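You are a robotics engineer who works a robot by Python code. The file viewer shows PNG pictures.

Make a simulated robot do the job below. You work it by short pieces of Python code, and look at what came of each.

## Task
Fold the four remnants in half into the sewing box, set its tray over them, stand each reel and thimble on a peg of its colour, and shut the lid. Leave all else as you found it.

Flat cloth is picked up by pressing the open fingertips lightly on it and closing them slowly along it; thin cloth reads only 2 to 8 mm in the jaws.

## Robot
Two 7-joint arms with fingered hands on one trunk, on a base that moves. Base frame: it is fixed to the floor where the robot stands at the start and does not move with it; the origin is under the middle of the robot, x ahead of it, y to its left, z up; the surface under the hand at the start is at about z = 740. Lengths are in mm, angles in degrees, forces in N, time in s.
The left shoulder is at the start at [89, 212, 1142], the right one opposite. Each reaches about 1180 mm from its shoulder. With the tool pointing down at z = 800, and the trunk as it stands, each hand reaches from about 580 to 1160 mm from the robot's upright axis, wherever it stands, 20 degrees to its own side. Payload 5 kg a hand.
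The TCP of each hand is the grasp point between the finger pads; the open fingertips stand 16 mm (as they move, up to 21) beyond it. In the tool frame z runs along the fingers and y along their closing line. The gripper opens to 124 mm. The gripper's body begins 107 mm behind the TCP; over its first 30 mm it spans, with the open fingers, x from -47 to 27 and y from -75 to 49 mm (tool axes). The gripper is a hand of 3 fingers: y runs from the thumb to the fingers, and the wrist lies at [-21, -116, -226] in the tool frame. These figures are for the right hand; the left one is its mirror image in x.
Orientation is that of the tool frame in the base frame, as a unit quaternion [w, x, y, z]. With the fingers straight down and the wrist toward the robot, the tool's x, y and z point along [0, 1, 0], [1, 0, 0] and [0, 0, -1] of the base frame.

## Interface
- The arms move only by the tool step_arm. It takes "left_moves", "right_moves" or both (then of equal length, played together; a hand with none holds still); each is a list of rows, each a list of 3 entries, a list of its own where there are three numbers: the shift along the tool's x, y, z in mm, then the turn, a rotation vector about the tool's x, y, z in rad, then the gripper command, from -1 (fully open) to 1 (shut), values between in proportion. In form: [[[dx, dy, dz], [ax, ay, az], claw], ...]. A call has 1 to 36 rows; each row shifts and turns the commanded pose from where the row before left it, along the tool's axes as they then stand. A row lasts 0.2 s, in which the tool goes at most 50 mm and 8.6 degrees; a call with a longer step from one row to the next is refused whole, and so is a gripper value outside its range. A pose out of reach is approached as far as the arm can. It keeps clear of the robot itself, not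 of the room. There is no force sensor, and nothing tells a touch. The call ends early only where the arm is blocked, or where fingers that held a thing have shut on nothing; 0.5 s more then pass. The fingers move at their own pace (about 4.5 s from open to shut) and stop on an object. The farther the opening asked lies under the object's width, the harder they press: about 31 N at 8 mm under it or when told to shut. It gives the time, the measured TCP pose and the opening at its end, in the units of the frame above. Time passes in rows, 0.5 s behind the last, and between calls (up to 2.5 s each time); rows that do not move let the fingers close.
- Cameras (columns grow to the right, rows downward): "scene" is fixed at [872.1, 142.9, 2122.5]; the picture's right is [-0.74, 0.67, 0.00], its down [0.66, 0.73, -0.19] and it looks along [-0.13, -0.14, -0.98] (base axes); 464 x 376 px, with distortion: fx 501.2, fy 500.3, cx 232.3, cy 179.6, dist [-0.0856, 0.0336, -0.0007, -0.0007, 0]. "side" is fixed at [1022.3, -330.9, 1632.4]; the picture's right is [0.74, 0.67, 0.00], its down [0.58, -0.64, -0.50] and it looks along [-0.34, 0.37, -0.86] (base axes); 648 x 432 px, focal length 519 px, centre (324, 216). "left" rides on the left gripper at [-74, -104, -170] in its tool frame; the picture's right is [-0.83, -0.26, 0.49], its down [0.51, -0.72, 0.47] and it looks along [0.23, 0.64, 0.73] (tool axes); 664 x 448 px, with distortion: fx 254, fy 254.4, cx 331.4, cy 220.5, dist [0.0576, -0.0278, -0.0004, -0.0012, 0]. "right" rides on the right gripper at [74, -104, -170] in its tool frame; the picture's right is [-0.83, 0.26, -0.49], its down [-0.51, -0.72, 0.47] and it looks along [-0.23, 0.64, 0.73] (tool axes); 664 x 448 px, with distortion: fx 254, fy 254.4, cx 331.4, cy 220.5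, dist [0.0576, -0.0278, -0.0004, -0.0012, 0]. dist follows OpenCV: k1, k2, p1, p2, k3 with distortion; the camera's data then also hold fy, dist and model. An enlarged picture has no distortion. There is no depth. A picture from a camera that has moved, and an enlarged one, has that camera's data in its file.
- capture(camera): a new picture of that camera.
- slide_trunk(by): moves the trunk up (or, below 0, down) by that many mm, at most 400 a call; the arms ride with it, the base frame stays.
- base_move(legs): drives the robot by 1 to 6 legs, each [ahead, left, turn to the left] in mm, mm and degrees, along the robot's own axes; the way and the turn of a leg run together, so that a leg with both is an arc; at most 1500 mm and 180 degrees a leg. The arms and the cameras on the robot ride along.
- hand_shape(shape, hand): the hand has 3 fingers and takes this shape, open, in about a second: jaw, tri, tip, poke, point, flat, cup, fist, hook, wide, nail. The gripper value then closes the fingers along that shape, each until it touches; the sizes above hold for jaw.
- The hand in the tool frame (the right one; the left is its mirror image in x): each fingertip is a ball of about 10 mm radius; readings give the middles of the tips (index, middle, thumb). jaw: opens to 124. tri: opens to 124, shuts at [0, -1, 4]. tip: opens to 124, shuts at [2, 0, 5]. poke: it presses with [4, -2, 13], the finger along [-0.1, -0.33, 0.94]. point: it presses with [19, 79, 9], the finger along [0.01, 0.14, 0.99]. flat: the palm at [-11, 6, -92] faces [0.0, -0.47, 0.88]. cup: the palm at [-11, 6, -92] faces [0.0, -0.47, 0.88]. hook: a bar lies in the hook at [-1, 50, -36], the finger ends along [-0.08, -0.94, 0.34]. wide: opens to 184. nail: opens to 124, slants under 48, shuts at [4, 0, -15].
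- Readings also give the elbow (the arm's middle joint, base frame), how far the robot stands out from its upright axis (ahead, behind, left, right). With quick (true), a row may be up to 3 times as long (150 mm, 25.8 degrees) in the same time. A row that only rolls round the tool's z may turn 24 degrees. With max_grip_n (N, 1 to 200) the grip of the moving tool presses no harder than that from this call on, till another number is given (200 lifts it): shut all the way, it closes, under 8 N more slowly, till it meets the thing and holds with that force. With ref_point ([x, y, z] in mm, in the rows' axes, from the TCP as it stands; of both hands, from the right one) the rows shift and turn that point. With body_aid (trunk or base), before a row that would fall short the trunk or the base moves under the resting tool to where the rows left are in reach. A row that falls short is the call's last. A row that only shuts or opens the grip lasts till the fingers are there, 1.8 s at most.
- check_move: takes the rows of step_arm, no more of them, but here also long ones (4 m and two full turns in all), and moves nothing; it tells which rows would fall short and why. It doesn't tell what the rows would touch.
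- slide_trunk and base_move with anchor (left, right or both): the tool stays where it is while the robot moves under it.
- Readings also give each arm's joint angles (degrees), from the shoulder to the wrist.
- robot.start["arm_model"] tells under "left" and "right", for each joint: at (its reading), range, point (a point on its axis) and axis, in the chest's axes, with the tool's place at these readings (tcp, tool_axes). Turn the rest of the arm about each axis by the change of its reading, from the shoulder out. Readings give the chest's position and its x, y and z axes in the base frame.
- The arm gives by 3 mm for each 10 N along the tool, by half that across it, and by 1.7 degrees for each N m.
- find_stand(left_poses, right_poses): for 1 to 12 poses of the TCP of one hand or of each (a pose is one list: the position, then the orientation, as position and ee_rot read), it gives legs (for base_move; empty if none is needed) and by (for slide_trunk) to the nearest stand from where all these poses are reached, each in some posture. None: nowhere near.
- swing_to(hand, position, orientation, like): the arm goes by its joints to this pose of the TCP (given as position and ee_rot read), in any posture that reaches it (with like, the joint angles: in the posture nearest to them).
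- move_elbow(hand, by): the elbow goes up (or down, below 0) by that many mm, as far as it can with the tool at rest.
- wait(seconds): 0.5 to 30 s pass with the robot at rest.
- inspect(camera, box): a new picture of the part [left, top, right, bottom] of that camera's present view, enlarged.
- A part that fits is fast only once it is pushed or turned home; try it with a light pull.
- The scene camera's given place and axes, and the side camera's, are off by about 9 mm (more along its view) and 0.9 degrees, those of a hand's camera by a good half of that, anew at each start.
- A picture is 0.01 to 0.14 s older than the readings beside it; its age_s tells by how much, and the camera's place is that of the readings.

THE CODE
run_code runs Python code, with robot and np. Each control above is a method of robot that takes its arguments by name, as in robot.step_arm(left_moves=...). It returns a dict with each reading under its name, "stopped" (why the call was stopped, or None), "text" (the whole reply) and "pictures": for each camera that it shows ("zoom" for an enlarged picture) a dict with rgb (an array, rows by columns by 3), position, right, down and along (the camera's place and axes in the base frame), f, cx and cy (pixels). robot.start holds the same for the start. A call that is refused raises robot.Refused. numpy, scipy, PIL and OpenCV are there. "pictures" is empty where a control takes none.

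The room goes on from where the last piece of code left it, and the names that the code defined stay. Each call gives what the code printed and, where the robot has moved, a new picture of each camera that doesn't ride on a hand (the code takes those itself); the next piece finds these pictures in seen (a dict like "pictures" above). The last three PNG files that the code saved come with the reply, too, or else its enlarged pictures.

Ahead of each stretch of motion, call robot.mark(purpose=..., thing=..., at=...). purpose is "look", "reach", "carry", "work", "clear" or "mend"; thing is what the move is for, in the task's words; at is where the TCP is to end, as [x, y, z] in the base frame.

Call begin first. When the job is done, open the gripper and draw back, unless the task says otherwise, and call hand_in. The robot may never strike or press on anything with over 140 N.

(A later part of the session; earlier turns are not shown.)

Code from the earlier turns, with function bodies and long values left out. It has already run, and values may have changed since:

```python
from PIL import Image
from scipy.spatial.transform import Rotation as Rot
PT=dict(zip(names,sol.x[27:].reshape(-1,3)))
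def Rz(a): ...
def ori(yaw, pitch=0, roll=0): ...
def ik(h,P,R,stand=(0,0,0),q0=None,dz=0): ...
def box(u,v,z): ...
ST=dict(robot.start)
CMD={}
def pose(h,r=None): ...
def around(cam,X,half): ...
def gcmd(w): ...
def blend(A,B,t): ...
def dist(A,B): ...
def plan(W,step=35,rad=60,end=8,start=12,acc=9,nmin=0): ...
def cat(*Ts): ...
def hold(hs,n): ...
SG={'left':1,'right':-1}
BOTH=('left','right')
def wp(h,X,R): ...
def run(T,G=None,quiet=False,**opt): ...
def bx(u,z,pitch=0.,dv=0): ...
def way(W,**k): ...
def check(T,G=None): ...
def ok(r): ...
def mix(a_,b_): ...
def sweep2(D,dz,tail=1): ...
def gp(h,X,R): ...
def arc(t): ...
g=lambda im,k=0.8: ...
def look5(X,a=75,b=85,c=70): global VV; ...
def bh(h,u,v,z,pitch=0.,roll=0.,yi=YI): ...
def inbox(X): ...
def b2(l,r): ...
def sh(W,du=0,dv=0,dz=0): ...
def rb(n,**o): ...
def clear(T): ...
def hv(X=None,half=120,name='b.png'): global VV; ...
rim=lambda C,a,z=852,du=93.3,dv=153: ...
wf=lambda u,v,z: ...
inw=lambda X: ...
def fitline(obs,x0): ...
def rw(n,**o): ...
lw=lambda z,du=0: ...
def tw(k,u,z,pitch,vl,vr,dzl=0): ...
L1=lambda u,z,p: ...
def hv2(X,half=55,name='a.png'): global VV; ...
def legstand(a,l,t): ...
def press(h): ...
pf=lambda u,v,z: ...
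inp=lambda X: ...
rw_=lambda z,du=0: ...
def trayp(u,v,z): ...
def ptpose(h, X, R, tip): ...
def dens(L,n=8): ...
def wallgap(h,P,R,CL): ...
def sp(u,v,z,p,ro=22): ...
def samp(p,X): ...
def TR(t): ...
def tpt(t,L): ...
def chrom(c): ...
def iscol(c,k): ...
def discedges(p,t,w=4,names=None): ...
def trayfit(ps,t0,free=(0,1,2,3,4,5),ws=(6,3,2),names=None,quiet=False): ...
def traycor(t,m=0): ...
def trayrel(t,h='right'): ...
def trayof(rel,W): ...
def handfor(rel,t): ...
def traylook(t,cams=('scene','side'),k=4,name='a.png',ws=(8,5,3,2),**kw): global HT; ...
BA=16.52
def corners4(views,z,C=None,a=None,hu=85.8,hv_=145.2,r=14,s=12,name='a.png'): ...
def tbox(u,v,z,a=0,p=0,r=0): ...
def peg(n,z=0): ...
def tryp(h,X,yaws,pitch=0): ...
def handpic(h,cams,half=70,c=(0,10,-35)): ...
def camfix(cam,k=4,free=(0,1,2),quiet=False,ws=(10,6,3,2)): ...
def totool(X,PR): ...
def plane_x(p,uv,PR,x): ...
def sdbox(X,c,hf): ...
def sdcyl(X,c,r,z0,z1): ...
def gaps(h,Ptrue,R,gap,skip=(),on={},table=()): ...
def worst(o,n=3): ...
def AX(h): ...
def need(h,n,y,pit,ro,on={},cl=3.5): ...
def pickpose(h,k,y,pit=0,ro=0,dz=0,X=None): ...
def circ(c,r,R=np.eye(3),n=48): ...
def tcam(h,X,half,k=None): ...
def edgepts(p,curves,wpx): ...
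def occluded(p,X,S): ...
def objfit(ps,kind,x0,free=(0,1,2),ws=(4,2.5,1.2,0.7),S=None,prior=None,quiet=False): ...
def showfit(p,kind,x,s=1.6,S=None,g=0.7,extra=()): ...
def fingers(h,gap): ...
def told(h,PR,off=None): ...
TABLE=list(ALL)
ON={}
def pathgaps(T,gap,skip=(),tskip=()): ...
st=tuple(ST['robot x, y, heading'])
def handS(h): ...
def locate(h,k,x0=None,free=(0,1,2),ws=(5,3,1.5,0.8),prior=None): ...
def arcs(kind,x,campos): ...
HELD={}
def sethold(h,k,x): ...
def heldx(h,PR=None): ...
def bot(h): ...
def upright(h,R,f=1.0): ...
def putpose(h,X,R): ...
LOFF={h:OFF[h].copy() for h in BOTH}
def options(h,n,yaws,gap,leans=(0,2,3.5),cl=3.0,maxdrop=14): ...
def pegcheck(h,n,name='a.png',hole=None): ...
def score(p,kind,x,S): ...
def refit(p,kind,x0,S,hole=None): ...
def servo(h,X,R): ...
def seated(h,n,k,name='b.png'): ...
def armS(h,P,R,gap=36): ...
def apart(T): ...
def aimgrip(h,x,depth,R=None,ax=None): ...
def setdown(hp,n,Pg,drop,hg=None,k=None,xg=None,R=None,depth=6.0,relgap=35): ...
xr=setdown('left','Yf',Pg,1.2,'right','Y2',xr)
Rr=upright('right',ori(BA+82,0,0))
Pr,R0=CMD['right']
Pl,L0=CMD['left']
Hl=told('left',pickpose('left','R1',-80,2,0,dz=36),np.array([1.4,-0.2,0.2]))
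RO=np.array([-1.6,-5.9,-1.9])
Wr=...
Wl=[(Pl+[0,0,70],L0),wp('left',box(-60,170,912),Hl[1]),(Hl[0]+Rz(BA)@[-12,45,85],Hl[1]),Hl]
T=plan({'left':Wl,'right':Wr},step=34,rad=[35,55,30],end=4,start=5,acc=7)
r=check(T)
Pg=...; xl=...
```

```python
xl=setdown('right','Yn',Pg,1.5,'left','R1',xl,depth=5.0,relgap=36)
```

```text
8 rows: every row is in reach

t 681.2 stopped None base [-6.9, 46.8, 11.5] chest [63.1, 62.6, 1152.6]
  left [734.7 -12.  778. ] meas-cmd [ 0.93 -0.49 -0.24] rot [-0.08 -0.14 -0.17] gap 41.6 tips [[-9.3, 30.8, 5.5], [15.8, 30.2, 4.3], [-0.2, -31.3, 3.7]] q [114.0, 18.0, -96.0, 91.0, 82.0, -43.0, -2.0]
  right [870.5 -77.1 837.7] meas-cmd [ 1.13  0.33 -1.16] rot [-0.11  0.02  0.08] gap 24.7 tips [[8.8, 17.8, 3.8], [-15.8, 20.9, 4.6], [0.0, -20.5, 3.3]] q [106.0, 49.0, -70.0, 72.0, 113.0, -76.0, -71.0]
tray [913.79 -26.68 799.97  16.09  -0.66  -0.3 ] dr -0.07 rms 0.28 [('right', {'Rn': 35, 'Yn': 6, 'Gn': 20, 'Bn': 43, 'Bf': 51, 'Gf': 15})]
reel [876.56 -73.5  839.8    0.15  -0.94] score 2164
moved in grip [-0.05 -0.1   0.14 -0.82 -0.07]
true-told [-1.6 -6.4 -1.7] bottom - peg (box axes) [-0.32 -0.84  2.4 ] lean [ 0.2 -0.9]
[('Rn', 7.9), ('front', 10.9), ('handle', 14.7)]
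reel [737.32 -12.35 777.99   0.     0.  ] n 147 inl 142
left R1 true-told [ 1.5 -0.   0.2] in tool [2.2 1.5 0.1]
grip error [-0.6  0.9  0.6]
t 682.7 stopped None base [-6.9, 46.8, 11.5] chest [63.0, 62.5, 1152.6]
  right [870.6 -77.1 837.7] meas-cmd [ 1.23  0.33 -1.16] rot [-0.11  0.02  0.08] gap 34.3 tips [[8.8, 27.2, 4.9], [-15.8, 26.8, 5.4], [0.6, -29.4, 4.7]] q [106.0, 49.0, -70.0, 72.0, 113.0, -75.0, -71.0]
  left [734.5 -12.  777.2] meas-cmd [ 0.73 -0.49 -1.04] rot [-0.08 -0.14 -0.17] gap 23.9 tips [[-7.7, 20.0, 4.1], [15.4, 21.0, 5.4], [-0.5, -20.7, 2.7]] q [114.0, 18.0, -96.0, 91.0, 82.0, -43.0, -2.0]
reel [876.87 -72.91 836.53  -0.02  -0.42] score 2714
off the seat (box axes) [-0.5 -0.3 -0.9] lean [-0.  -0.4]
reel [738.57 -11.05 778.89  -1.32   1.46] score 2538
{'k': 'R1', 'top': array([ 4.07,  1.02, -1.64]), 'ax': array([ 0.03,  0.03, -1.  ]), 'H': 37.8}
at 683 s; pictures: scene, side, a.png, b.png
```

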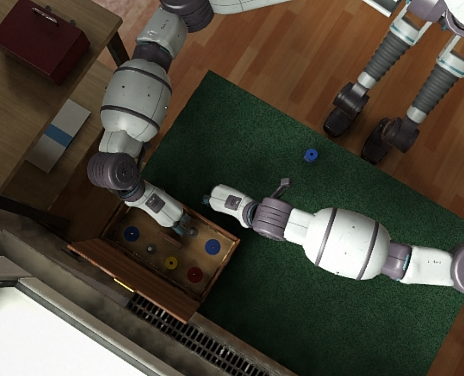

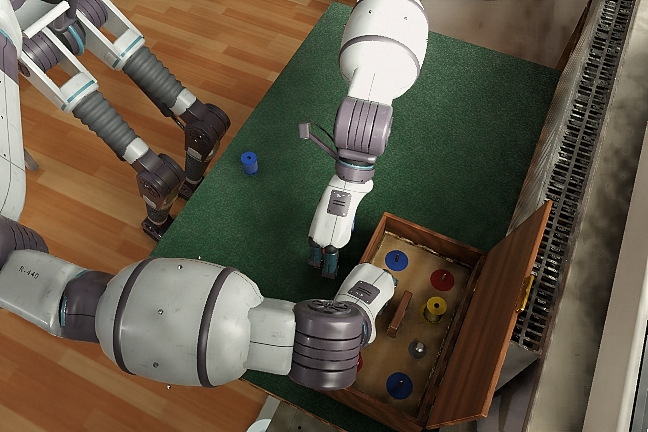

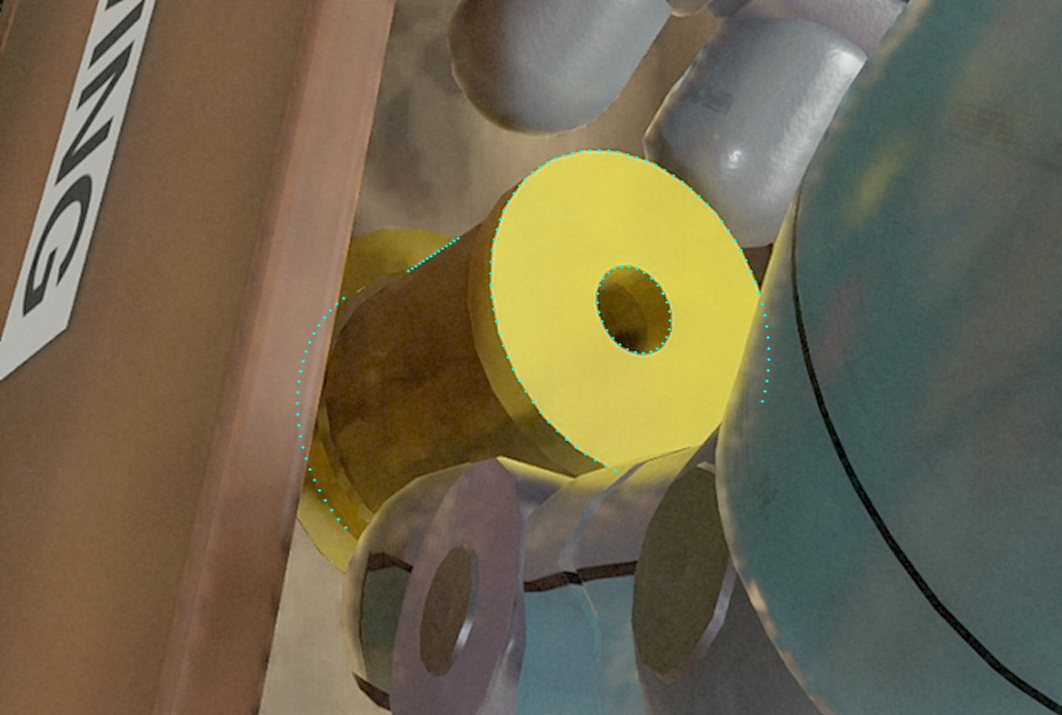

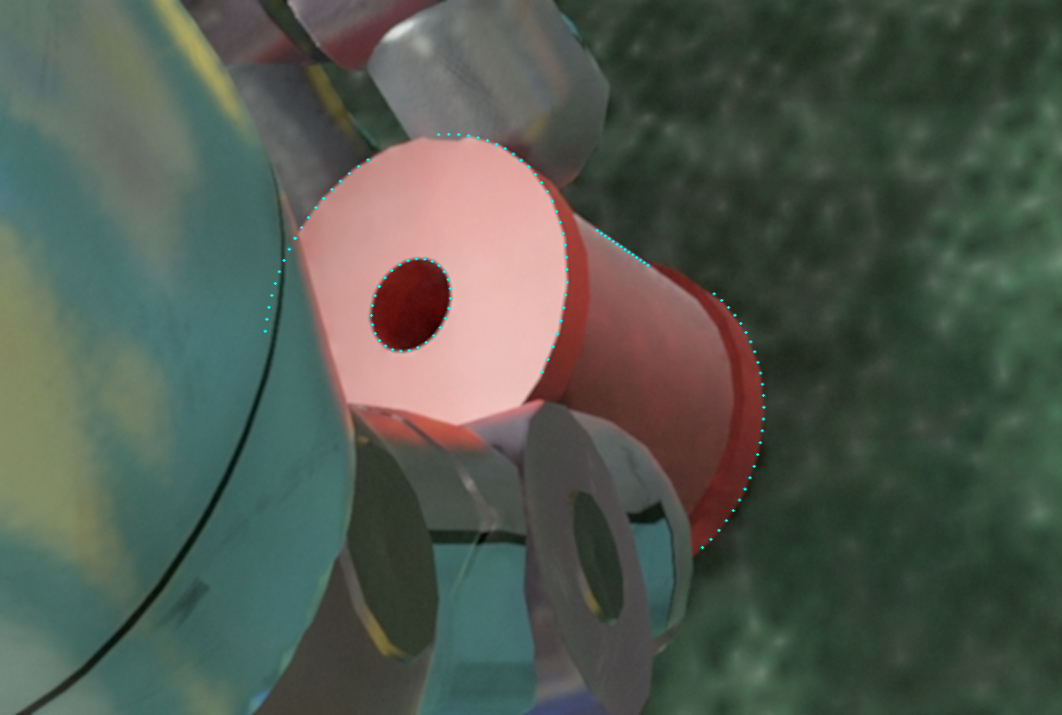

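```python
op=options('left','Rf',(-72,-75,-78,-82,-86),33,cl=2.8,leans=(0,2,3.5),maxdrop=16)
for y in(25,35,45,60):
    P,R=pickpose('right','B2',y,2,0); print(y,worst(gaps('right',P,R,44,on=ON,table=['B1'])))
```

```text
(-72, 3.5, 270, 8, [('left', 2.8), ('back', 4.2)])
(-75, 3.5, 270, 9, [('left', 3.0), ('Yf', 4.8)])
(-78, 3.5, 270, 9, [('left', 2.9), ('Yf', 3.5)])
(-72, 2, 270, 11, [('left', 3.2), ('back', 4.2)])
(-75, 2, 270, 11, [('left', 3.0), ('back', 6.5)])
(-78, 2, 270, 11, [('left', 3.0), ('Yf', 6.5)])
25 [('left', 6.1), ('front', 6.5), ('table', 21.4)]
35 [('left', 15.6), ('front', 16.0), ('table', 21.4)]
45 [('table', 21.4), ('left', 23.6), ('front', 24.0)]
60 [('table', 21.4), ('left', 34.6), ('front', 35.0)]
at 683 s; pictures: none, as the robot has not moved
```

```python
def leanR(h,y,ln,az):
    R0=upright(h,upright(h,ori(BA+y,0,0))); return Rot.from_rotvec(np.radians(ln)*np.array([-np.sin(np.radians(BA+az)),np.cos(np.radians(BA+az)),0])).as_matrix()@R0
Rl=leanR('left',-74,3.5,270)
Pr,R0=CMD['right']; Pl,L0=CMD['left']
Hr=told('right',pickpose('right','B2',45,2,0,dz=36),np.array([-1.4,-6.2,-1.4]))
Wr=[(Pr+[0,0,68],R0),wp('right',box(-170,-25,905),ori(BA+62,2)),(Hr[0]+Rz(BA)@[-12,-25,70],Hr[1]),Hr]
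LO=np.array([0.8,0.8,-0.9])
Wl=[(Pl+[0,0,135],L0),told('left',putpose('left',box(-30,110,880),Rl),LO),told('left',putpose('left',peg('Rf',78),Rl),LO),told('left',putpose('left',peg('Rf',28),Rl),LO)]
T=plan({'left':Wl,'right':Wr},step=34,rad=[35,55,30],end=4,start=5,acc=7)
pathgaps(T,{'left':24,'right':40}); apart(T); print([inbox(P+LO+R@bot('left')).round().tolist() for P,R in T['left']]); r=check(T)
```

```text
left B2:25 front:32 front:32 front:36 front:42 front:53 front:46 front:46 front:52 left:52 left:51 left:51 lid:42 lid:30 lid:25 lid:22 back:17 back:13 back:11
right Yn:3 Yn:5 Yn:12 front:20 front:30 front:39 front:39 front:40 front:46 front:52 front:50 front:46 front:42 left:33 left:22 left:22 left:24 left:24 B2:23
apart [55, 55, 54, 53, 51, 34, -10, 1, 33, 73, 88, 85, 75, 75, 77, 79, 81, 83, 83] joint margin 28
[[-161.0, 71.0, 747.0], [-161.0, 71.0, 760.0], [-161.0, 71.0, 780.0], [-161.0, 71.0, 807.0], [-161.0, 71.0, 840.0], [-150.0, 75.0, 870.0], [-118.0, 84.0, 877.0], [-85.0, 94.0, 878.0], [-52.0, 102.0, 879.0], [-21.0, 107.0, 879.0], [-1.0, 106.0, 878.0], [14.0, 104.0, 878.0], [29.0, 102.0, 877.0], [40.0, 100.0, 870.0], [43.0, 100.0, 857.0], [43.0, 100.0, 844.0], [43.0, 100.0, 835.0], [43.0, 100.0, 829.0], [43.0, 100.0, 826.0]]
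19 rows: every row is in reach
at 683 s; pictures: scene, side
```

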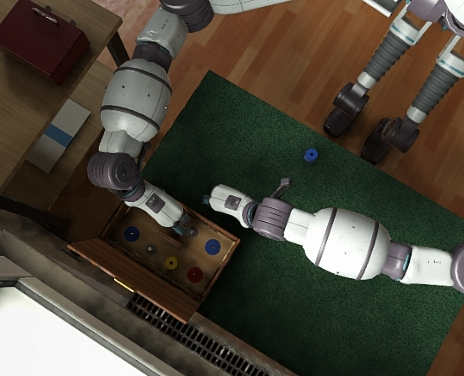

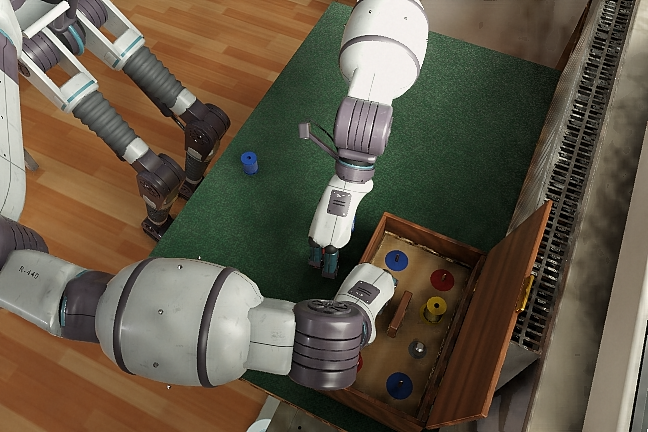

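```python
Wr=[(Pr+[0,0,45],R0),wp('right',box(-75,-65,905),ori(BA+76,2)),wp('right',box(-175,-40,905),ori(BA+60,2)),(Hr[0]+Rz(BA)@[-14,-25,70],Hr[1]),Hr]
Wl=[(Pl+[0,0,60],L0),told('left',putpose('left',box(-140,125,878),Rl),LO),told('left',putpose('left',box(-30,135,880),Rl),LO),told('left',putpose('left',peg('Rf',78),Rl),LO),told('left',putpose('left',peg('Rf',28),Rl),LO)]
T=plan({'left':Wl,'right':Wr},step=36,rad=[20,45,55,30],end=4,start=5,acc=7)
pathgaps(T,{'left':24,'right':40}); apart(T); print([inbox(P+LO+R@bot('left')).round().tolist() for P,R in T['left']]); r=check(T)
```

```text
left B2:24 front:32 front:32 front:33 front:30 front:39 front:45 front:46 left:50 left:49 left:49 left:49 lid:40 lid:30 lid:25 lid:22 back:17 back:13 back:11
right Yn:3 Yn:8 front:18 front:26 front:30 front:35 front:39 front:40 front:51 front:54 front:50 front:47 front:43 left:34 left:23 left:23 left:24 left:25 B2:23
apart [55, 55, 55, 55, 53, 54, 52, 57, 73, 91, 98, 93, 79, 76, 78, 80, 81, 83, 83] joint margin 28
[[-161.0, 71.0, 747.0], [-161.0, 71.0, 760.0], [-161.0, 71.0, 780.0], [-159.0, 76.0, 805.0], [-152.0, 94.0, 833.0], [-140.0, 114.0, 861.0], [-111.0, 127.0, 877.0], [-76.0, 131.0, 879.0], [-41.0, 131.0, 879.0], [-14.0, 127.0, 879.0], [2.0, 119.0, 878.0], [17.0, 112.0, 877.0], [31.0, 106.0, 877.0], [41.0, 101.0, 870.0], [43.0, 100.0, 856.0], [43.0, 100.0, 844.0], [43.0, 100.0, 835.0], [43.0, 100.0, 829.0], [43.0, 100.0, 826.0]]
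19 rows: every row is in reach
at 683 s; pictures: scene, side
```

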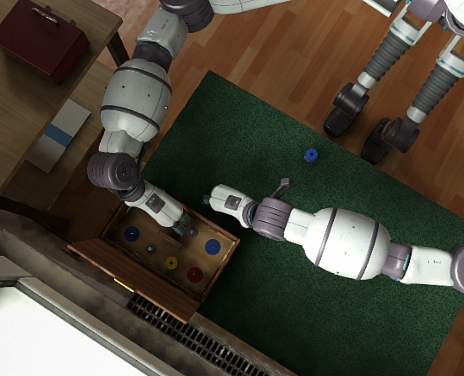

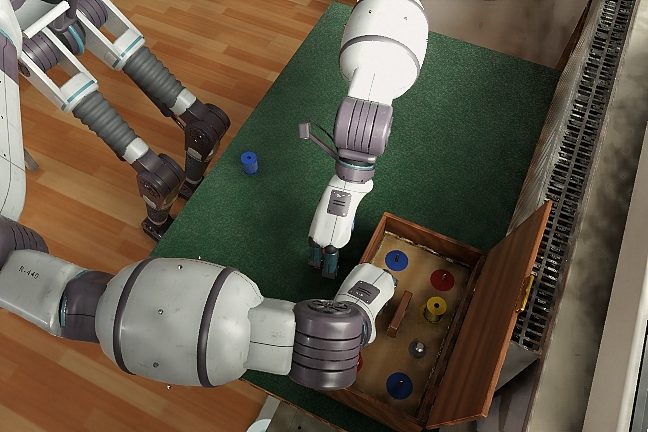

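```python
robot.mark(purpose='carry',thing='second red reel',at=list(Wl[-1][0]-[0,0,19]))
run(T,{'left':gcmd(19),'right':[gcmd(36)]*6+[gcmd(43)]})
LOFF['left']=LO; Pg=pegcheck('left','Rf')
xr,i2=locate('right','B2',x0=np.r_[PT['B2']-[-1.4,-6.2,-1.4],0,0]); Image.fromarray(i2).save('b.png')
ps_=around('side',peg('Yn',20),60); Image.fromarray(showfit(ps_,'reel',np.r_[peg('Yn',37.8),0,0],g=0.55,s=1.6)).save('c.png')
```

```text
t 686.9 stopped None base [-6.9, 46.8, 11.5] chest [63.1, 62.5, 1152.9]
  left [922.   69.9 861.3] meas-cmd [ 1.   -0.55 -1.37] rot [-0.    0.05 -0.15] gap 21.1 tips [[-8.8, 18.4, 4.2], [15.4, 21.0, 5.4], [0.7, -22.4, 4.0]] q [119.0, 9.0, -88.0, 57.0, 97.0, -55.0, -26.0]
  right [710.1  76.1 811.9] meas-cmd [ 1.35  0.54 -1.42] rot [-0.32  0.11 -0.01] gap 41.1 tips [[7.9, 31.2, 5.4], [-15.9, 31.1, 5.1], [0.1, -31.9, 3.9]] q [104.0, 54.0, -80.0, 113.0, 71.0, -51.0, 10.0]
tray [911.85 -33.65 797.37  16.3   -0.18   0.48] dr -0.09 rms 0.1 [('left', {'Rn': 23, 'Yn': 28, 'Gn': 40, 'Bn': 60, 'Bf': 46, 'Gf': 39, 'Yf': 3, 'Rf': 34})]
reel [928.11  73.08 862.25   1.31   3.69] score 1845
moved in grip [ 2.17  1.96 -0.86 -2.05  2.66]
true-told [ 0.1  0.7 -0.5] bottom - peg (box axes) [ 0.66 -0.21 26.2 ] lean [1.3 3.7]
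reel [711.92  75.07 779.95   0.     0.  ] n 151 inl 149
right B2 true-told [-0.8 -6.5 -1.7] in tool [-2.1 -1.  31.9]
at 687 s; pictures: scene, side, a.png, b.png, c.png
```

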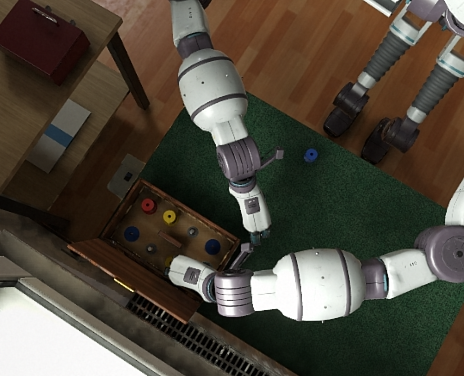

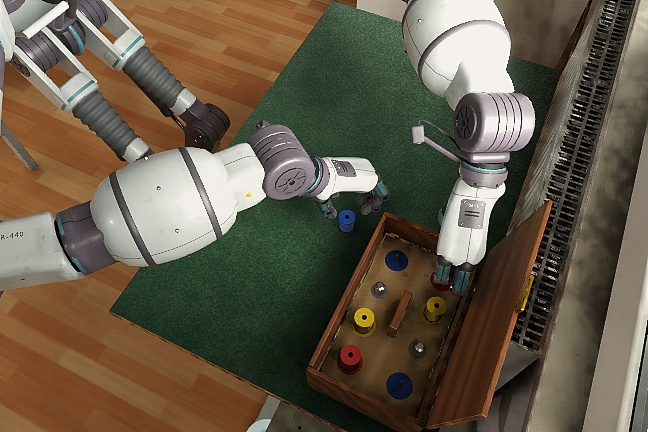

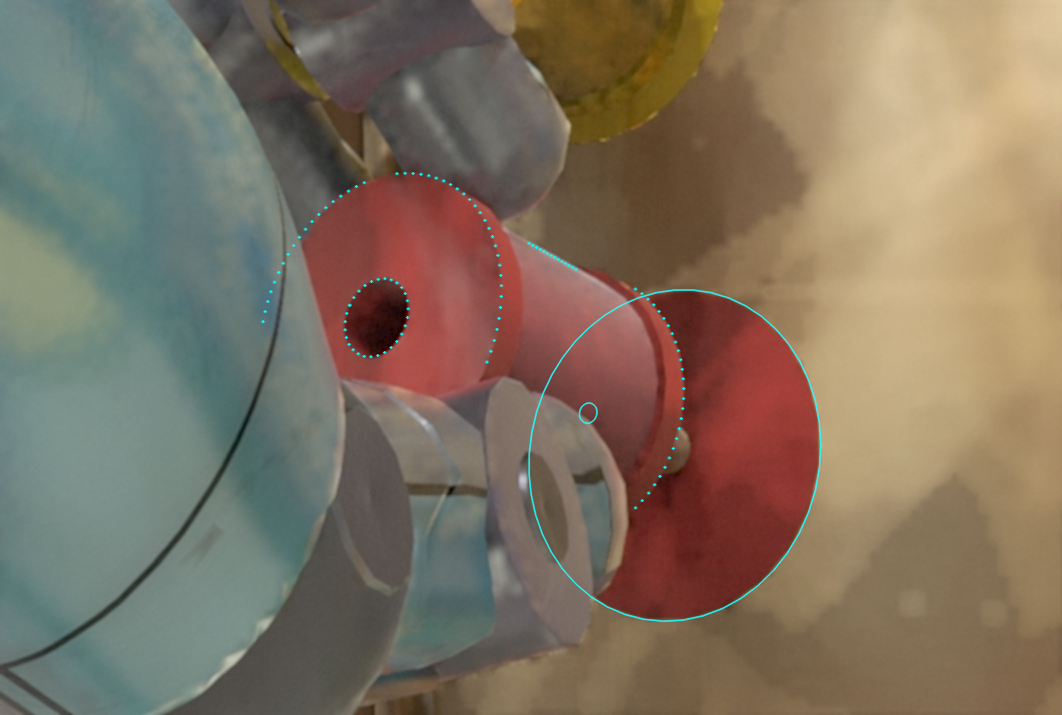

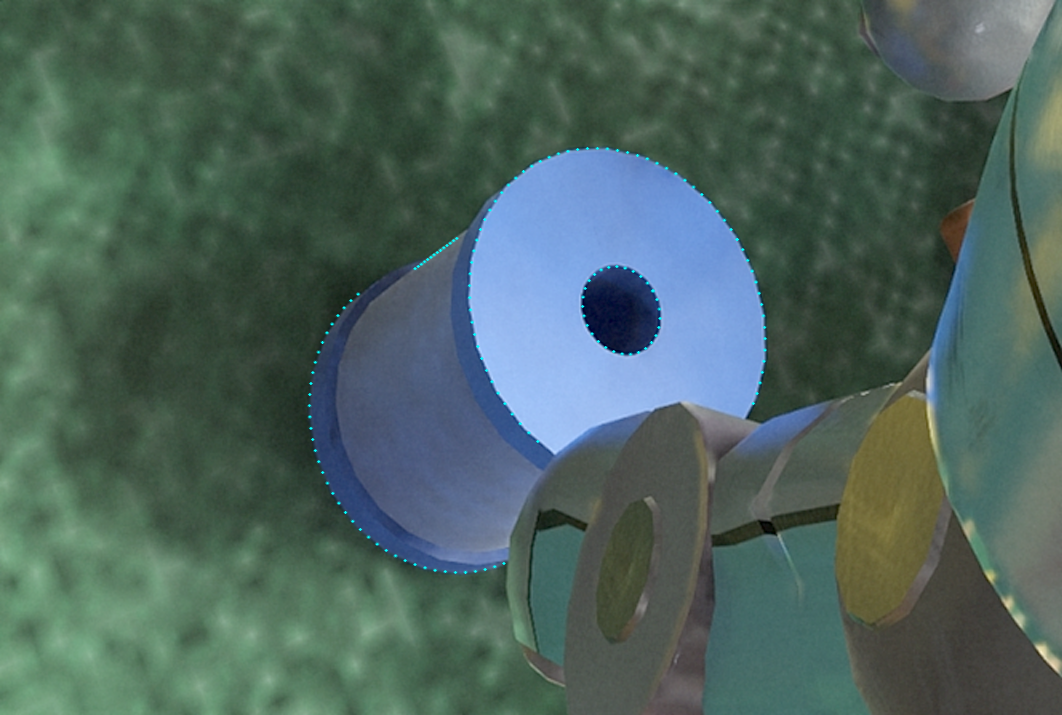

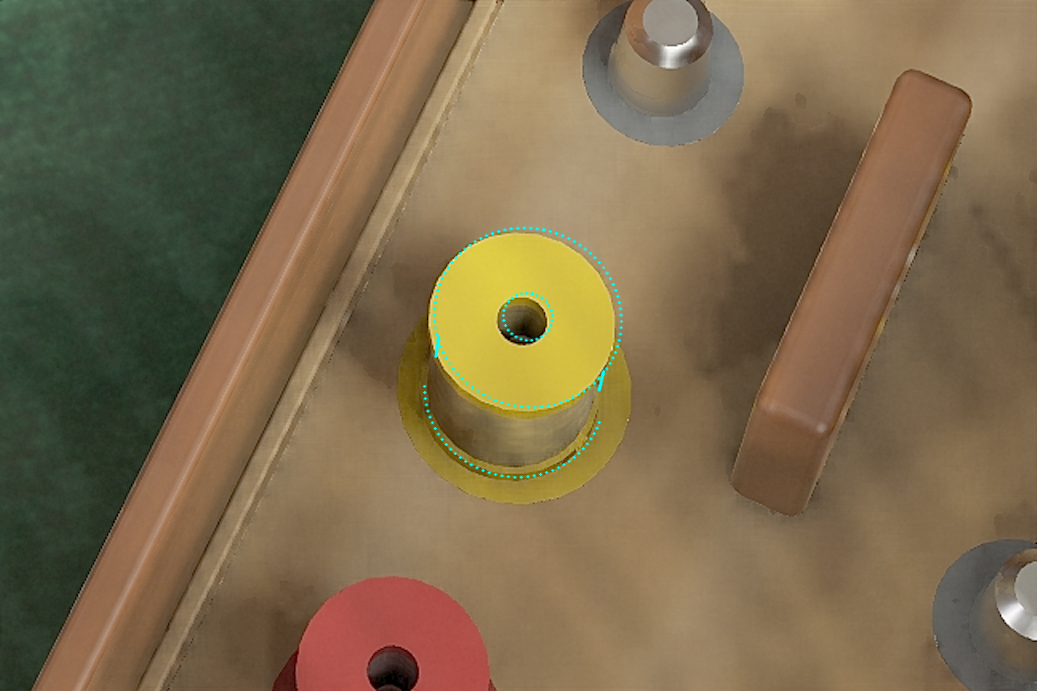

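```python
R=pose('left')[1]; P,_=putpose('left',peg('Rf',9.5)+Rz(BA)@[-0.3,0,0],R); print(worst(gaps('left',P,R,33,skip=['Rf'],on=ON)))
xr=setdown('left','Rf',Pg+Rz(BA)@[-0.3,0,0],9.5,'right','B2',xr,depth=5.0,relgap=34)
```

```text
[('left', 4.4), ('Yf', 5.3), ('back', 6.7)]
8 rows: every row is in reach

t 688.9 stopped None base [-6.9, 46.8, 11.5] chest [63.0, 62.5, 1152.9]
  right [709.2  75.7 779.8] meas-cmd [ 1.36  0.32 -1.06] rot [-0.2   0.09 -0.01] gap 41.1 tips [[7.9, 31.2, 5.4], [-15.9, 31.1, 5.1], [0.1, -31.9, 3.9]] q [102.0, 54.0, -80.0, 112.0, 69.0, -49.0, 10.0]
  left [920.7  69.7 844.6] meas-cmd [ 0.68 -0.68 -1.37] rot [-0.    0.05 -0.15] gap 20.8 tips [[-8.7, 17.8, 4.4], [15.4, 21.0, 5.4], [0.3, -21.2, 2.9]] q [118.0, 9.0, -88.0, 57.0, 96.0, -54.0, -26.0]
tray [911.73 -33.76 797.33  16.3   -0.18   0.49] dr -0.09 rms 0.11 [('left', {'Rn': 22, 'Yn': 28, 'Gn': 41, 'Bn': 60, 'Bf': 45, 'Gf': 43, 'Yf': 7, 'Rf': 29})]
reel [926.77  72.8  845.59   1.96   3.23] score 1608
moved in grip [-0.04 -0.08  0.03  0.65 -0.47]
true-told [ 0.2  0.9 -0.5] bottom - peg (box axes) [-0.13  0.31  9.55] lean [2.  3.2]
[('left', 4.1), ('Yf', 5.0), ('back', 6.7)]
reel [711.96  75.24 779.9    0.     0.  ] n 165 inl 163
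right B2 true-told [-0.8 -6.6 -1.7] in tool [-2.6  0.9 -0.1]
grip error [0.2 0.4 0.4]
t 690.6 stopped None base [-6.9, 46.8, 11.5] chest [63.0, 62.5, 1152.9]
  left [920.7  69.8 844.8] meas-cmd [ 0.68 -0.58 -1.17] rot [ 0.    0.05 -0.26] gap 33.3 tips [[-7.5, 26.0, 5.1], [16.5, 25.3, 5.3], [-0.3, -27.8, 3.3]] q [118.0, 9.0, -88.0, 57.0, 96.0, -54.0, -26.0]
  right [709.1  75.8 779.9] meas-cmd [ 1.26  0.42 -0.96] rot [-0.2   0.09 -0.01] gap 22.9 tips [[9.0, 21.1, 4.7], [-16.1, 21.5, 5.3], [0.1, -22.2, 2.7]] q [102.0, 54.0, -80.0, 112.0, 69.0, -49.0, 10.0]
reel [926.42  74.15 835.13  -0.12   0.1 ] score 1453
off the seat (box axes) [ 1.6 -0.2 -1. ] lean [-0.1  0.1]
reel [713.28  77.65 781.1   -3.56   1.77] score 2697
{'k': 'B2', 'top': array([-2.79,  3.65, -1.09]), 'ax': array([ 0.  ,  0.1 , -0.99]), 'H': 37.8}
at 691 s; pictures: scene, side, a.png, b.png
```

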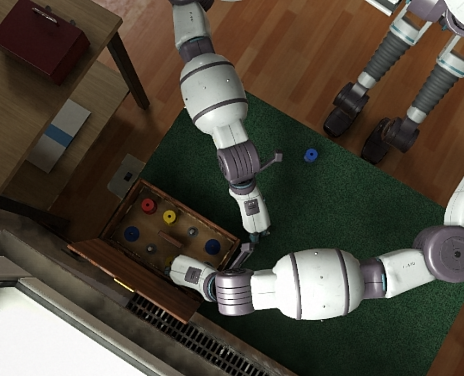

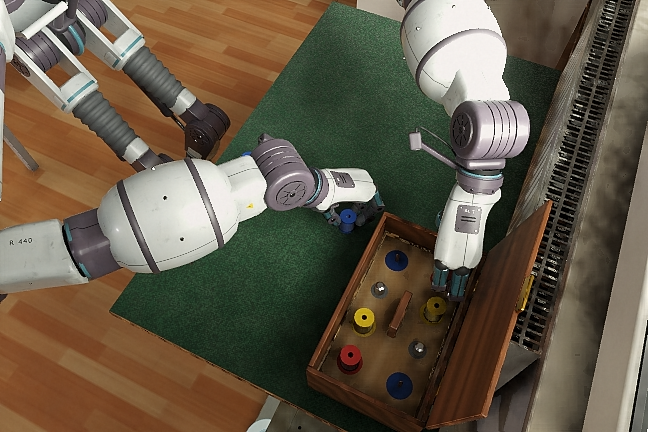

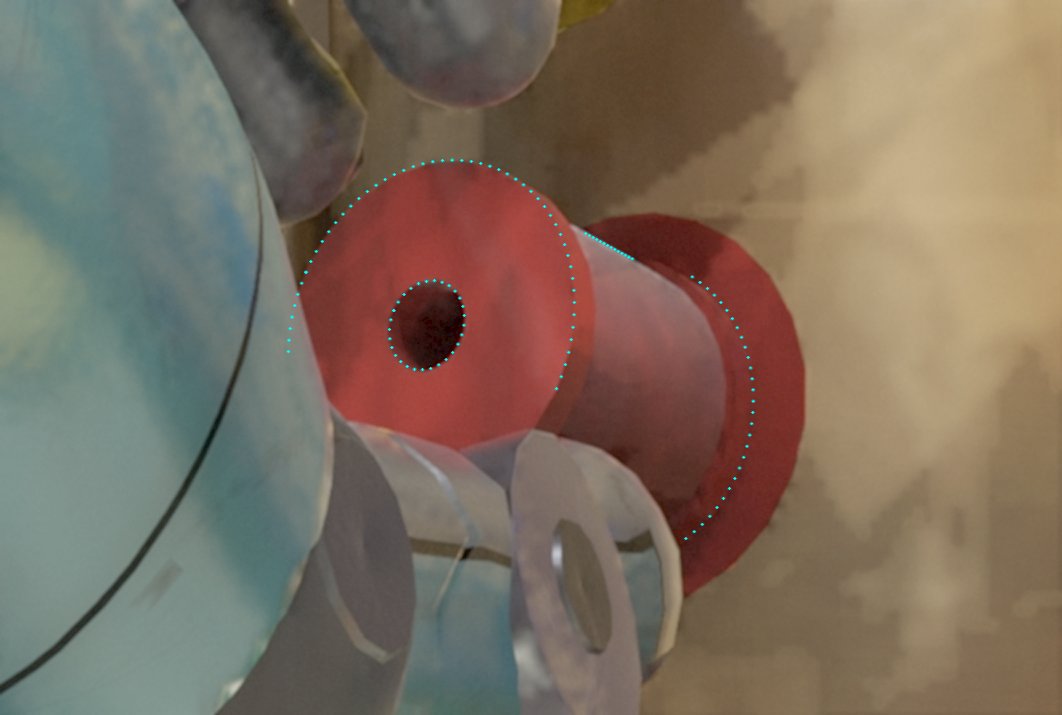

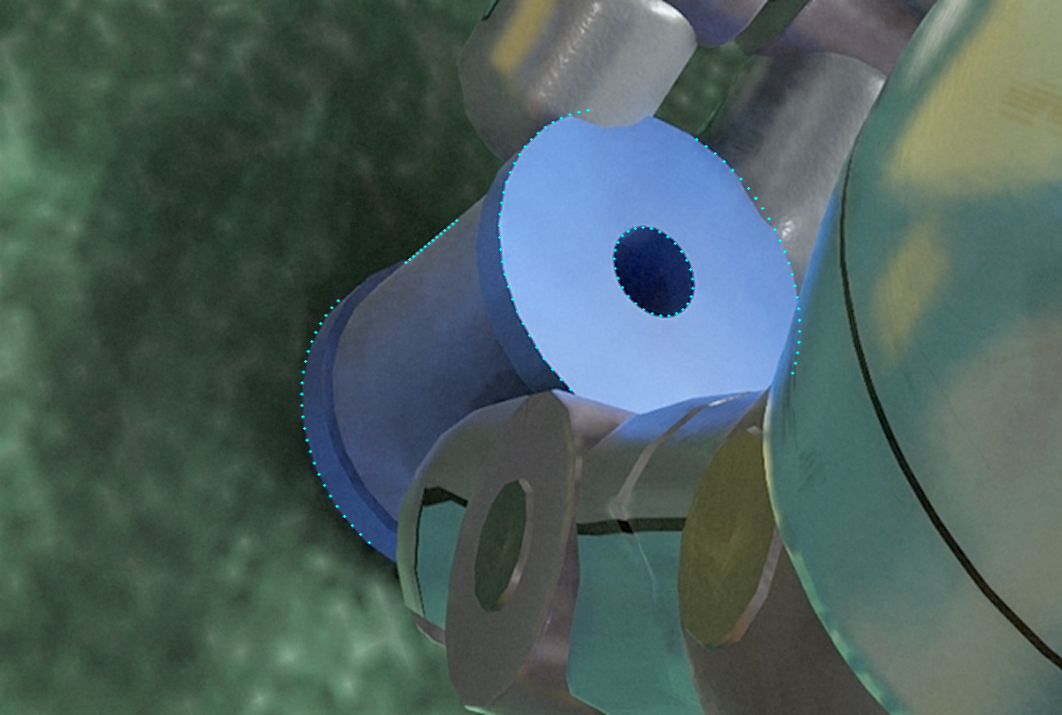

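```python
print('gap 33'); op=options('right','Bf',(68,71,74,78,82),33,cl=2.8,leans=(0,2,3.5,5),maxdrop=18)
print('gap 27'); op=options('right','Bf',(68,71,74,78,82),27,cl=2.8,leans=(0,2,3.5,5),maxdrop=18)
```

```text
gap 33
(71, 3.5, 90, 13, [('right', 2.9), ('back', 3.9)])
(74, 3.5, 90, 13, [('right', 2.9), ('back', 6.0)])
(71, 5, 90, 12, [('right', 3.1), ('back', 3.9)])
(74, 5, 90, 12, [('right', 3.1), ('back', 6.0)])
(78, 5, 90, 12, [('right', 3.1), ('back', 8.8)])
(82, 5, 90, 12, [('right', 3.1), ('back', 11.8)])
gap 27
(68, 5, 90, 9, [('back', 3.0), ('right', 3.1)])
(71, 5, 90, 9, [('right', 3.1), ('back', 4.8)])
(74, 5, 90, 9, [('right', 3.1), ('back', 6.7)])
(78, 5, 90, 9, [('right', 2.9), ('back', 9.4)])
(82, 5, 90, 9, [('right', 2.9), ('back', 12.2)])
(68, 3.5, 90, 11, [('right', 2.9), ('back', 3.2)])
at 691 s; pictures: none, as the robot has not moved
```

```python
Rr=leanR('right',74,3.5,90)
Pr,R0=CMD['right']; Pl,L0=CMD['left']
Hl=told('left',pickpose('left','B1',-68,2,0,dz=36),np.array([1.5,-1.9,0.8]))
RO=np.array([-1.9,-6.1,-2.5])
Wl=[(Pl+[0,0,62],L0),wp('left',box(-10,230,915),Hl[1]),wp('left',box(-260,290,900),Hl[1]),(Hl[0]+Rz(BA)@[10,15,55],Hl[1]),Hl]
Wr=[(Pr+[0,0,50],R0),told('right',putpose('right',box(-165,70,878),ori(BA+55,2)),RO),told('right',putpose('right',box(-50,-25,880),Rr),RO),told('right',putpose('right',peg('Bf',78),Rr),RO),told('right',putpose('right',peg('Bf',28),Rr),RO)]
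T=plan({'left':Wl,'right':Wr},step=42,rad=[22,55,70,35],end=4,start=5,acc=8)
pathgaps(T,{'left':38,'right':24}); apart(T); print([inbox(P+RO+R@bot('right')).round().tolist() for P,R in T['right']]); r=check(T)
```

```text
left left:5 left:10 lid:22 lid:30 lid:42 left:45 left:56 left:69 left:75 left:81 left:97 left:119 table:144 table:138 B1:116 B1:92 B1:77 B1:61 B1:44 B1:30 B1:22 B1:18
right left:24 left:24 left:26 left:22 front:23 front:40 front:55 front:56 front:51 front:50 front:50 front:51 front:55 handle:60 handle:58 lid:57 lid:40 lid:28 lid:22 lid:20 back:15 back:12
apart [98, 101, 105, 100, 98, 103, 91, 85, 92, 112, 143, 186, 234, 283, 329, 336, 311, 288, 280, 282, 282, 277] joint margin 5
[[-166.0, 156.0, 747.0], [-166.0, 156.0, 758.0], [-166.0, 156.0, 775.0], [-166.0, 147.0, 800.0], [-165.0, 125.0, 823.0], [-165.0, 100.0, 848.0], [-160.0, 76.0, 868.0], [-146.0, 55.0, 878.0], [-129.0, 40.0, 879.0], [-110.0, 25.0, 879.0], [-92.0, 10.0, 879.0], [-74.0, -5.0, 880.0], [-54.0, -22.0, 880.0], [-31.0, -40.0, 879.0], [-9.0, -58.0, 878.0], [12.0, -75.0, 877.0], [29.0, -89.0, 876.0], [39.0, -97.0, 866.0], [42.0, -99.0, 851.0], [42.0, -100.0, 838.0], [42.0, -100.0, 830.0], [42.0, -100.0, 826.0]]
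22 rows: every row is in reach
at 691 s; pictures: scene, side
```

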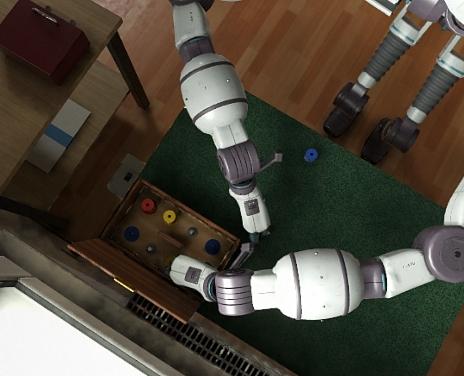

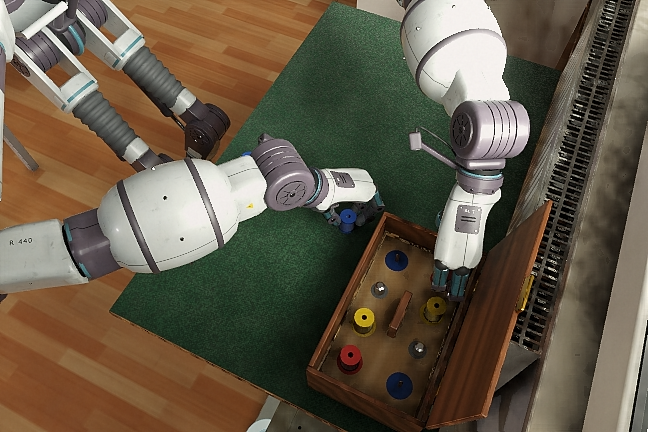

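```python
for h in BOTH: print(h,[(round(m),int(q[3])) for q,e,m,_ in [ik(h,*w,st,q0=ST[h+'_joint angles']) for w in T[h][::3]]])
robot.mark(purpose='carry',thing='blue reel',at=list(Wr[-1][0]-[0,0,16]))
run(T,{'right':gcmd(19),'left':[gcmd(34)]*6+[gcmd(43)]})
LOFF['right']=RO; Pg=pegcheck('right','Bf')
xl,i2=locate('left','B1',x0=np.r_[PT['B1']-[1.5,-1.9,0.8],0,0]); Image.fromarray(i2).save('b.png')
ps_=around('scene',peg('Rf',20),50); Image.fromarray(showfit(ps_,'reel',np.r_[peg('Rf',37.8),0,0],g=0.55,s=2)).save('c.png')
```

```text
left [(32, 57), (34, 61), (51, 82), (39, 104), (20, 123), (9, 135), (6, 138), (6, 137)]
right [(31, 112), (30, 113), (35, 108), (48, 94), (40, 77), (33, 56), (30, 43), (32, 42)]
t 695.5 stopped None base [-6.9, 46.8, 11.5] chest [62.9, 62.6, 1152.9]
  left [464.9  38.7 810.6] meas-cmd [ 0.54 -0.56 -0.52] rot [-0.16  0.28  0.01] gap 41.1 tips [[-7.5, 31.1, 5.0], [15.5, 30.7, 5.1], [0.8, -32.7, 3.8]] q [112.0, 35.0, -96.0, 137.0, 46.0, -60.0, 49.0]
  right [ 981.6 -110.6  863.7] meas-cmd [ 2.01  1.19 -1.11] rot [-0.1  -0.08 -0.11] gap 23.4 tips [[7.8, 18.8, 3.9], [-16.3, 20.3, 3.9], [3.0, -21.3, 2.8]] q [113.0, 36.0, -70.0, 42.0, 113.0, -82.0, -78.0]
tray [914.64 -27.16 799.27  16.11  -0.56  -0.43] dr -0.05 rms 0.14 [('right', {'Rn': 29, 'Yn': 22, 'Gn': 45, 'Bn': 57, 'Bf': 32, 'Gf': 42, 'Yf': 26, 'Rf': 31})]
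reel [ 986.24 -108.26  864.75   -0.42   -0.57] score 1614
moved in grip [ 1.89 -1.29 -0.23  3.04  0.51]
true-told [-2.3 -5.5 -2.6] bottom - peg (box axes) [ 3.78  1.42 26.52] lean [-0.4 -0.6]
reel [468.01  40.78 777.71   0.     0.  ] n 141 inl 134
left B1 true-told [ 1.5 -2.   0.5] in tool [ 3.9 -0.8 32.9]
at 695 s; pictures: scene, side, a.png, b.png, c.png
```

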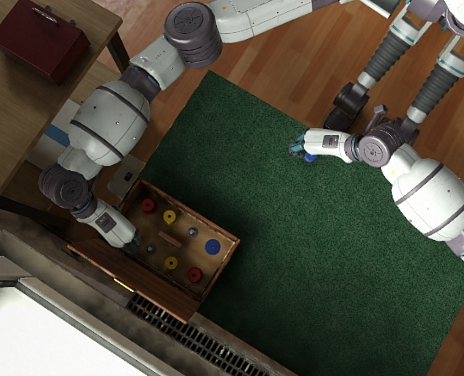

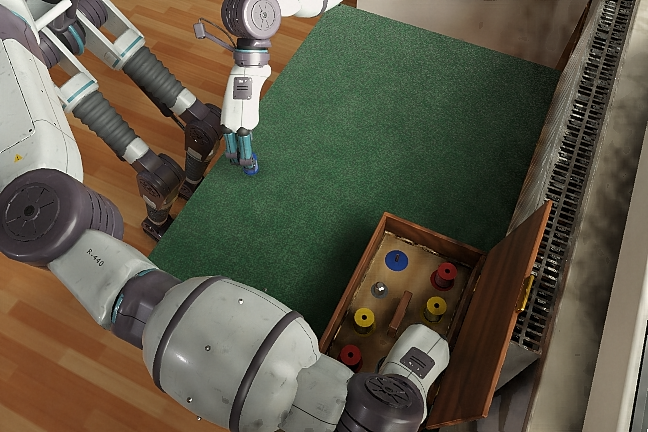

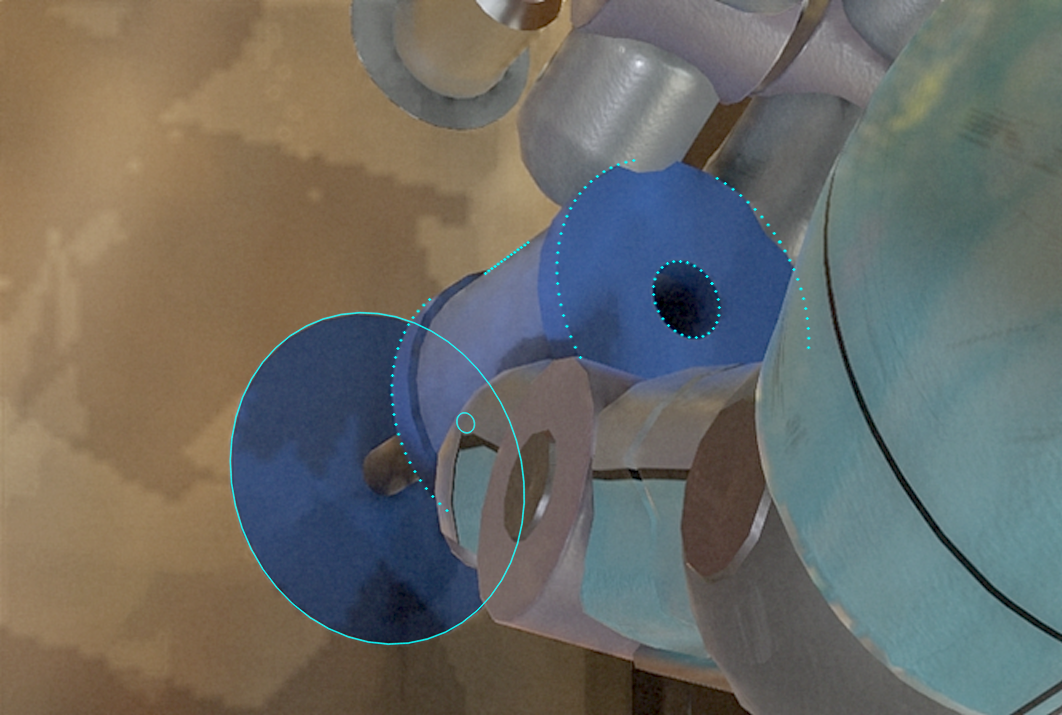

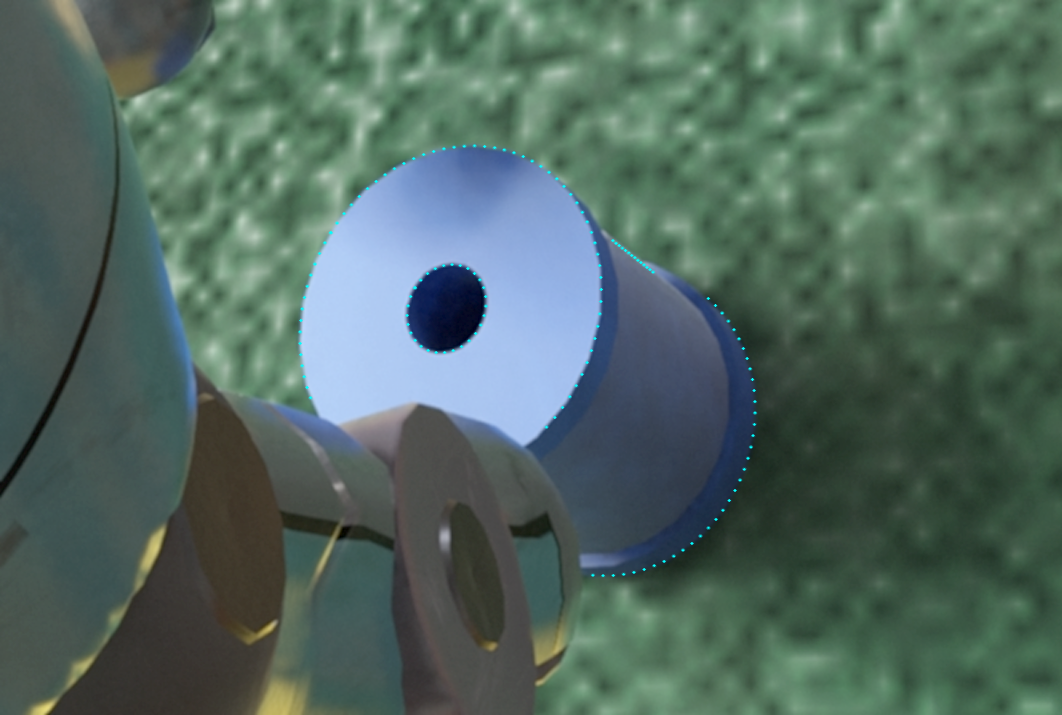

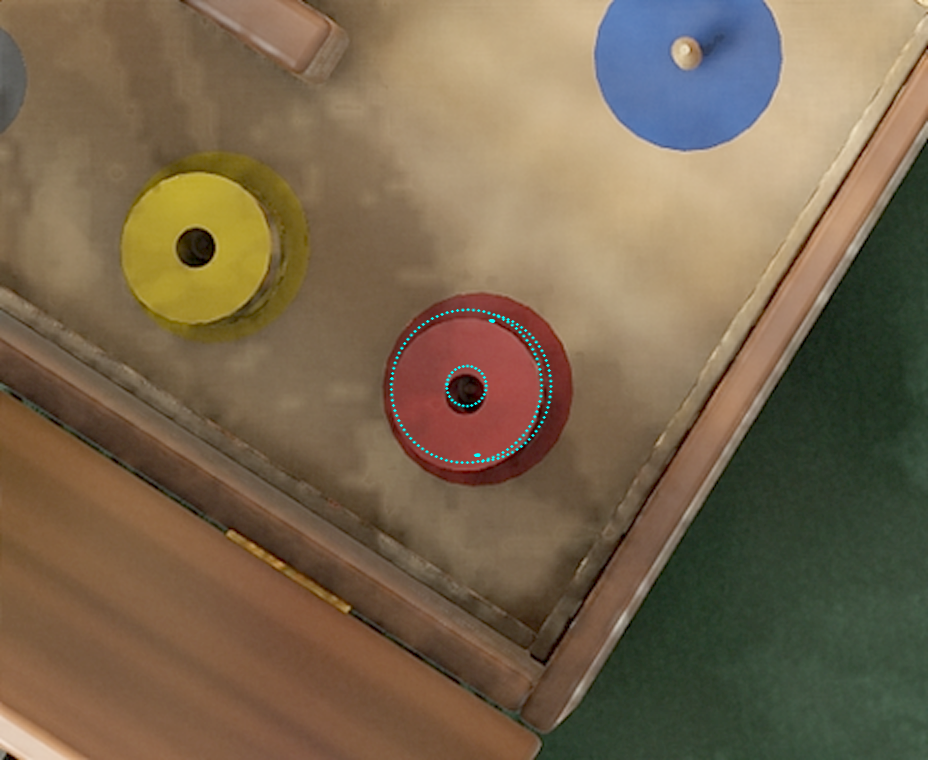

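```python
op=options('right','Bf',(71,74,77),33,cl=2.8,leans=(0,2,3.5),maxdrop=16)
c=op[0]; az=np.radians(c[3]); sh_=-Rz(BA)@np.array([np.cos(az),np.sin(az),0])*np.radians(c[2])*5
if c[4]<=12: xl=setdown('right','Bf',Pg+sh_,c[4]+0.3,'left','B1',xl,R=c[6],depth=5.3,relgap=34)
```

```text
(71, 0, 0, 13, [('right', 2.9), ('back', 5.2)])
(74, 0, 0, 13, [('right', 2.9), ('back', 7.4)])
(71, 3.5, 90, 10, [('right', 3.1), ('back', 5.1)])
(74, 3.5, 90, 10, [('right', 3.0), ('back', 7.3)])
(77, 3.5, 90, 10, [('right', 2.9), ('back', 9.5)])
(71, 2, 45, 12, [('right', 3.2), ('back', 4.1)])
at 695 s; pictures: none, as the robot has not moved
```

```python
c=op[3]; az=np.radians(c[3]); sh_=-Rz(BA)@np.array([np.cos(az),np.sin(az),0])*np.radians(c[2])*4
xl=setdown('right','Bf',Pg+sh_,10.3,'left','B1',xl,R=c[6],depth=5.3,relgap=34)
```

```text
11 rows: every row is in reach

t 698.0 stopped None base [-6.9, 46.8, 11.5] chest [63.1, 62.6, 1152.8]
  left [465.8  39.6 776.9] meas-cmd [ 0.87 -0.43 -0.52] rot [-0.23  0.13  0.01] gap 41.1 tips [[-7.5, 31.1, 5.0], [15.5, 30.7, 5.1], [0.8, -32.7, 3.8]] q [109.0, 35.0, -99.0, 136.0, 42.0, -58.0, 48.0]
  right [ 978.  -111.9  847. ] meas-cmd [ 1.83  0.67 -1.62] rot [-0.02  0.1  -0.32] gap 22.4 tips [[7.7, 17.8, 4.6], [-15.7, 21.1, 5.5], [0.0, -21.0, 2.7]] q [112.0, 37.0, -71.0, 44.0, 110.0, -81.0, -77.0]
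tray [914.38 -27.08 799.13  16.13  -0.56  -0.42] dr -0.05 rms 0.15 [('right', {'Rn': 33, 'Yn': 25, 'Gn': 40, 'Bn': 57, 'Bf': 24, 'Gf': 32, 'Yf': 31, 'Rf': 30})]
reel [ 983.71 -109.3   847.89   -3.76   -0.09] score 1629
moved in grip [ 1.07  0.22 -0.06 -0.48  0.71]
true-told [-2.1 -5.6 -2.4] bottom - peg (box axes) [ 0.32 -1.05  9.89] lean [-3.8 -0.1]
[('right', 2.5), ('back', 7.1), ('lid', 16.9)]
reel [467.82  40.47 777.92   0.     0.  ] n 148 inl 140
left B1 true-told [ 1.7 -1.7  0.3] in tool [ 2.1  0.6 -1. ]
grip error [-0.7  0.  -0.2]
t 699.5 stopped None base [-6.9, 46.8, 11.5] chest [63.0, 62.5, 1152.8]
  right [ 978.  -112.   847.3] meas-cmd [ 1.83  0.57 -1.32] rot [-0.14  0.1  -0.21] gap 34.3 tips [[9.2, 25.8, 5.1], [-16.5, 26.3, 5.3], [-0.2, -27.5, 3.3]] q [112.0, 37.0, -71.0, 44.0, 110.0, -81.0, -77.0]
  left [465.6  39.4 777. ] meas-cmd [ 0.67 -0.63 -0.42] rot [-0.23  0.13  0.01] gap 24.2 tips [[-8.9, 18.6, 4.0], [14.7, 21.0, 4.2], [-0.8, -20.9, 2.6]] q [109.0, 35.0, -98.0, 136.0, 42.0, -58.0, 48.0]
reel [ 983.32 -108.54  833.9     2.04   -1.5 ] score 2057
off the seat (box axes) [ 0.8  2.2 -4.2] lean [ 2.  -1.5]
reel [469.73  41.86 778.57  -1.6    1.84] score 2298
{'k': 'B1', 'top': array([ 4.76,  0.71, -1.57]), 'ax': array([ 0.04,  0.03, -1.  ]), 'H': 37.8}
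at 700 s; pictures: scene, side, a.png, b.png
```

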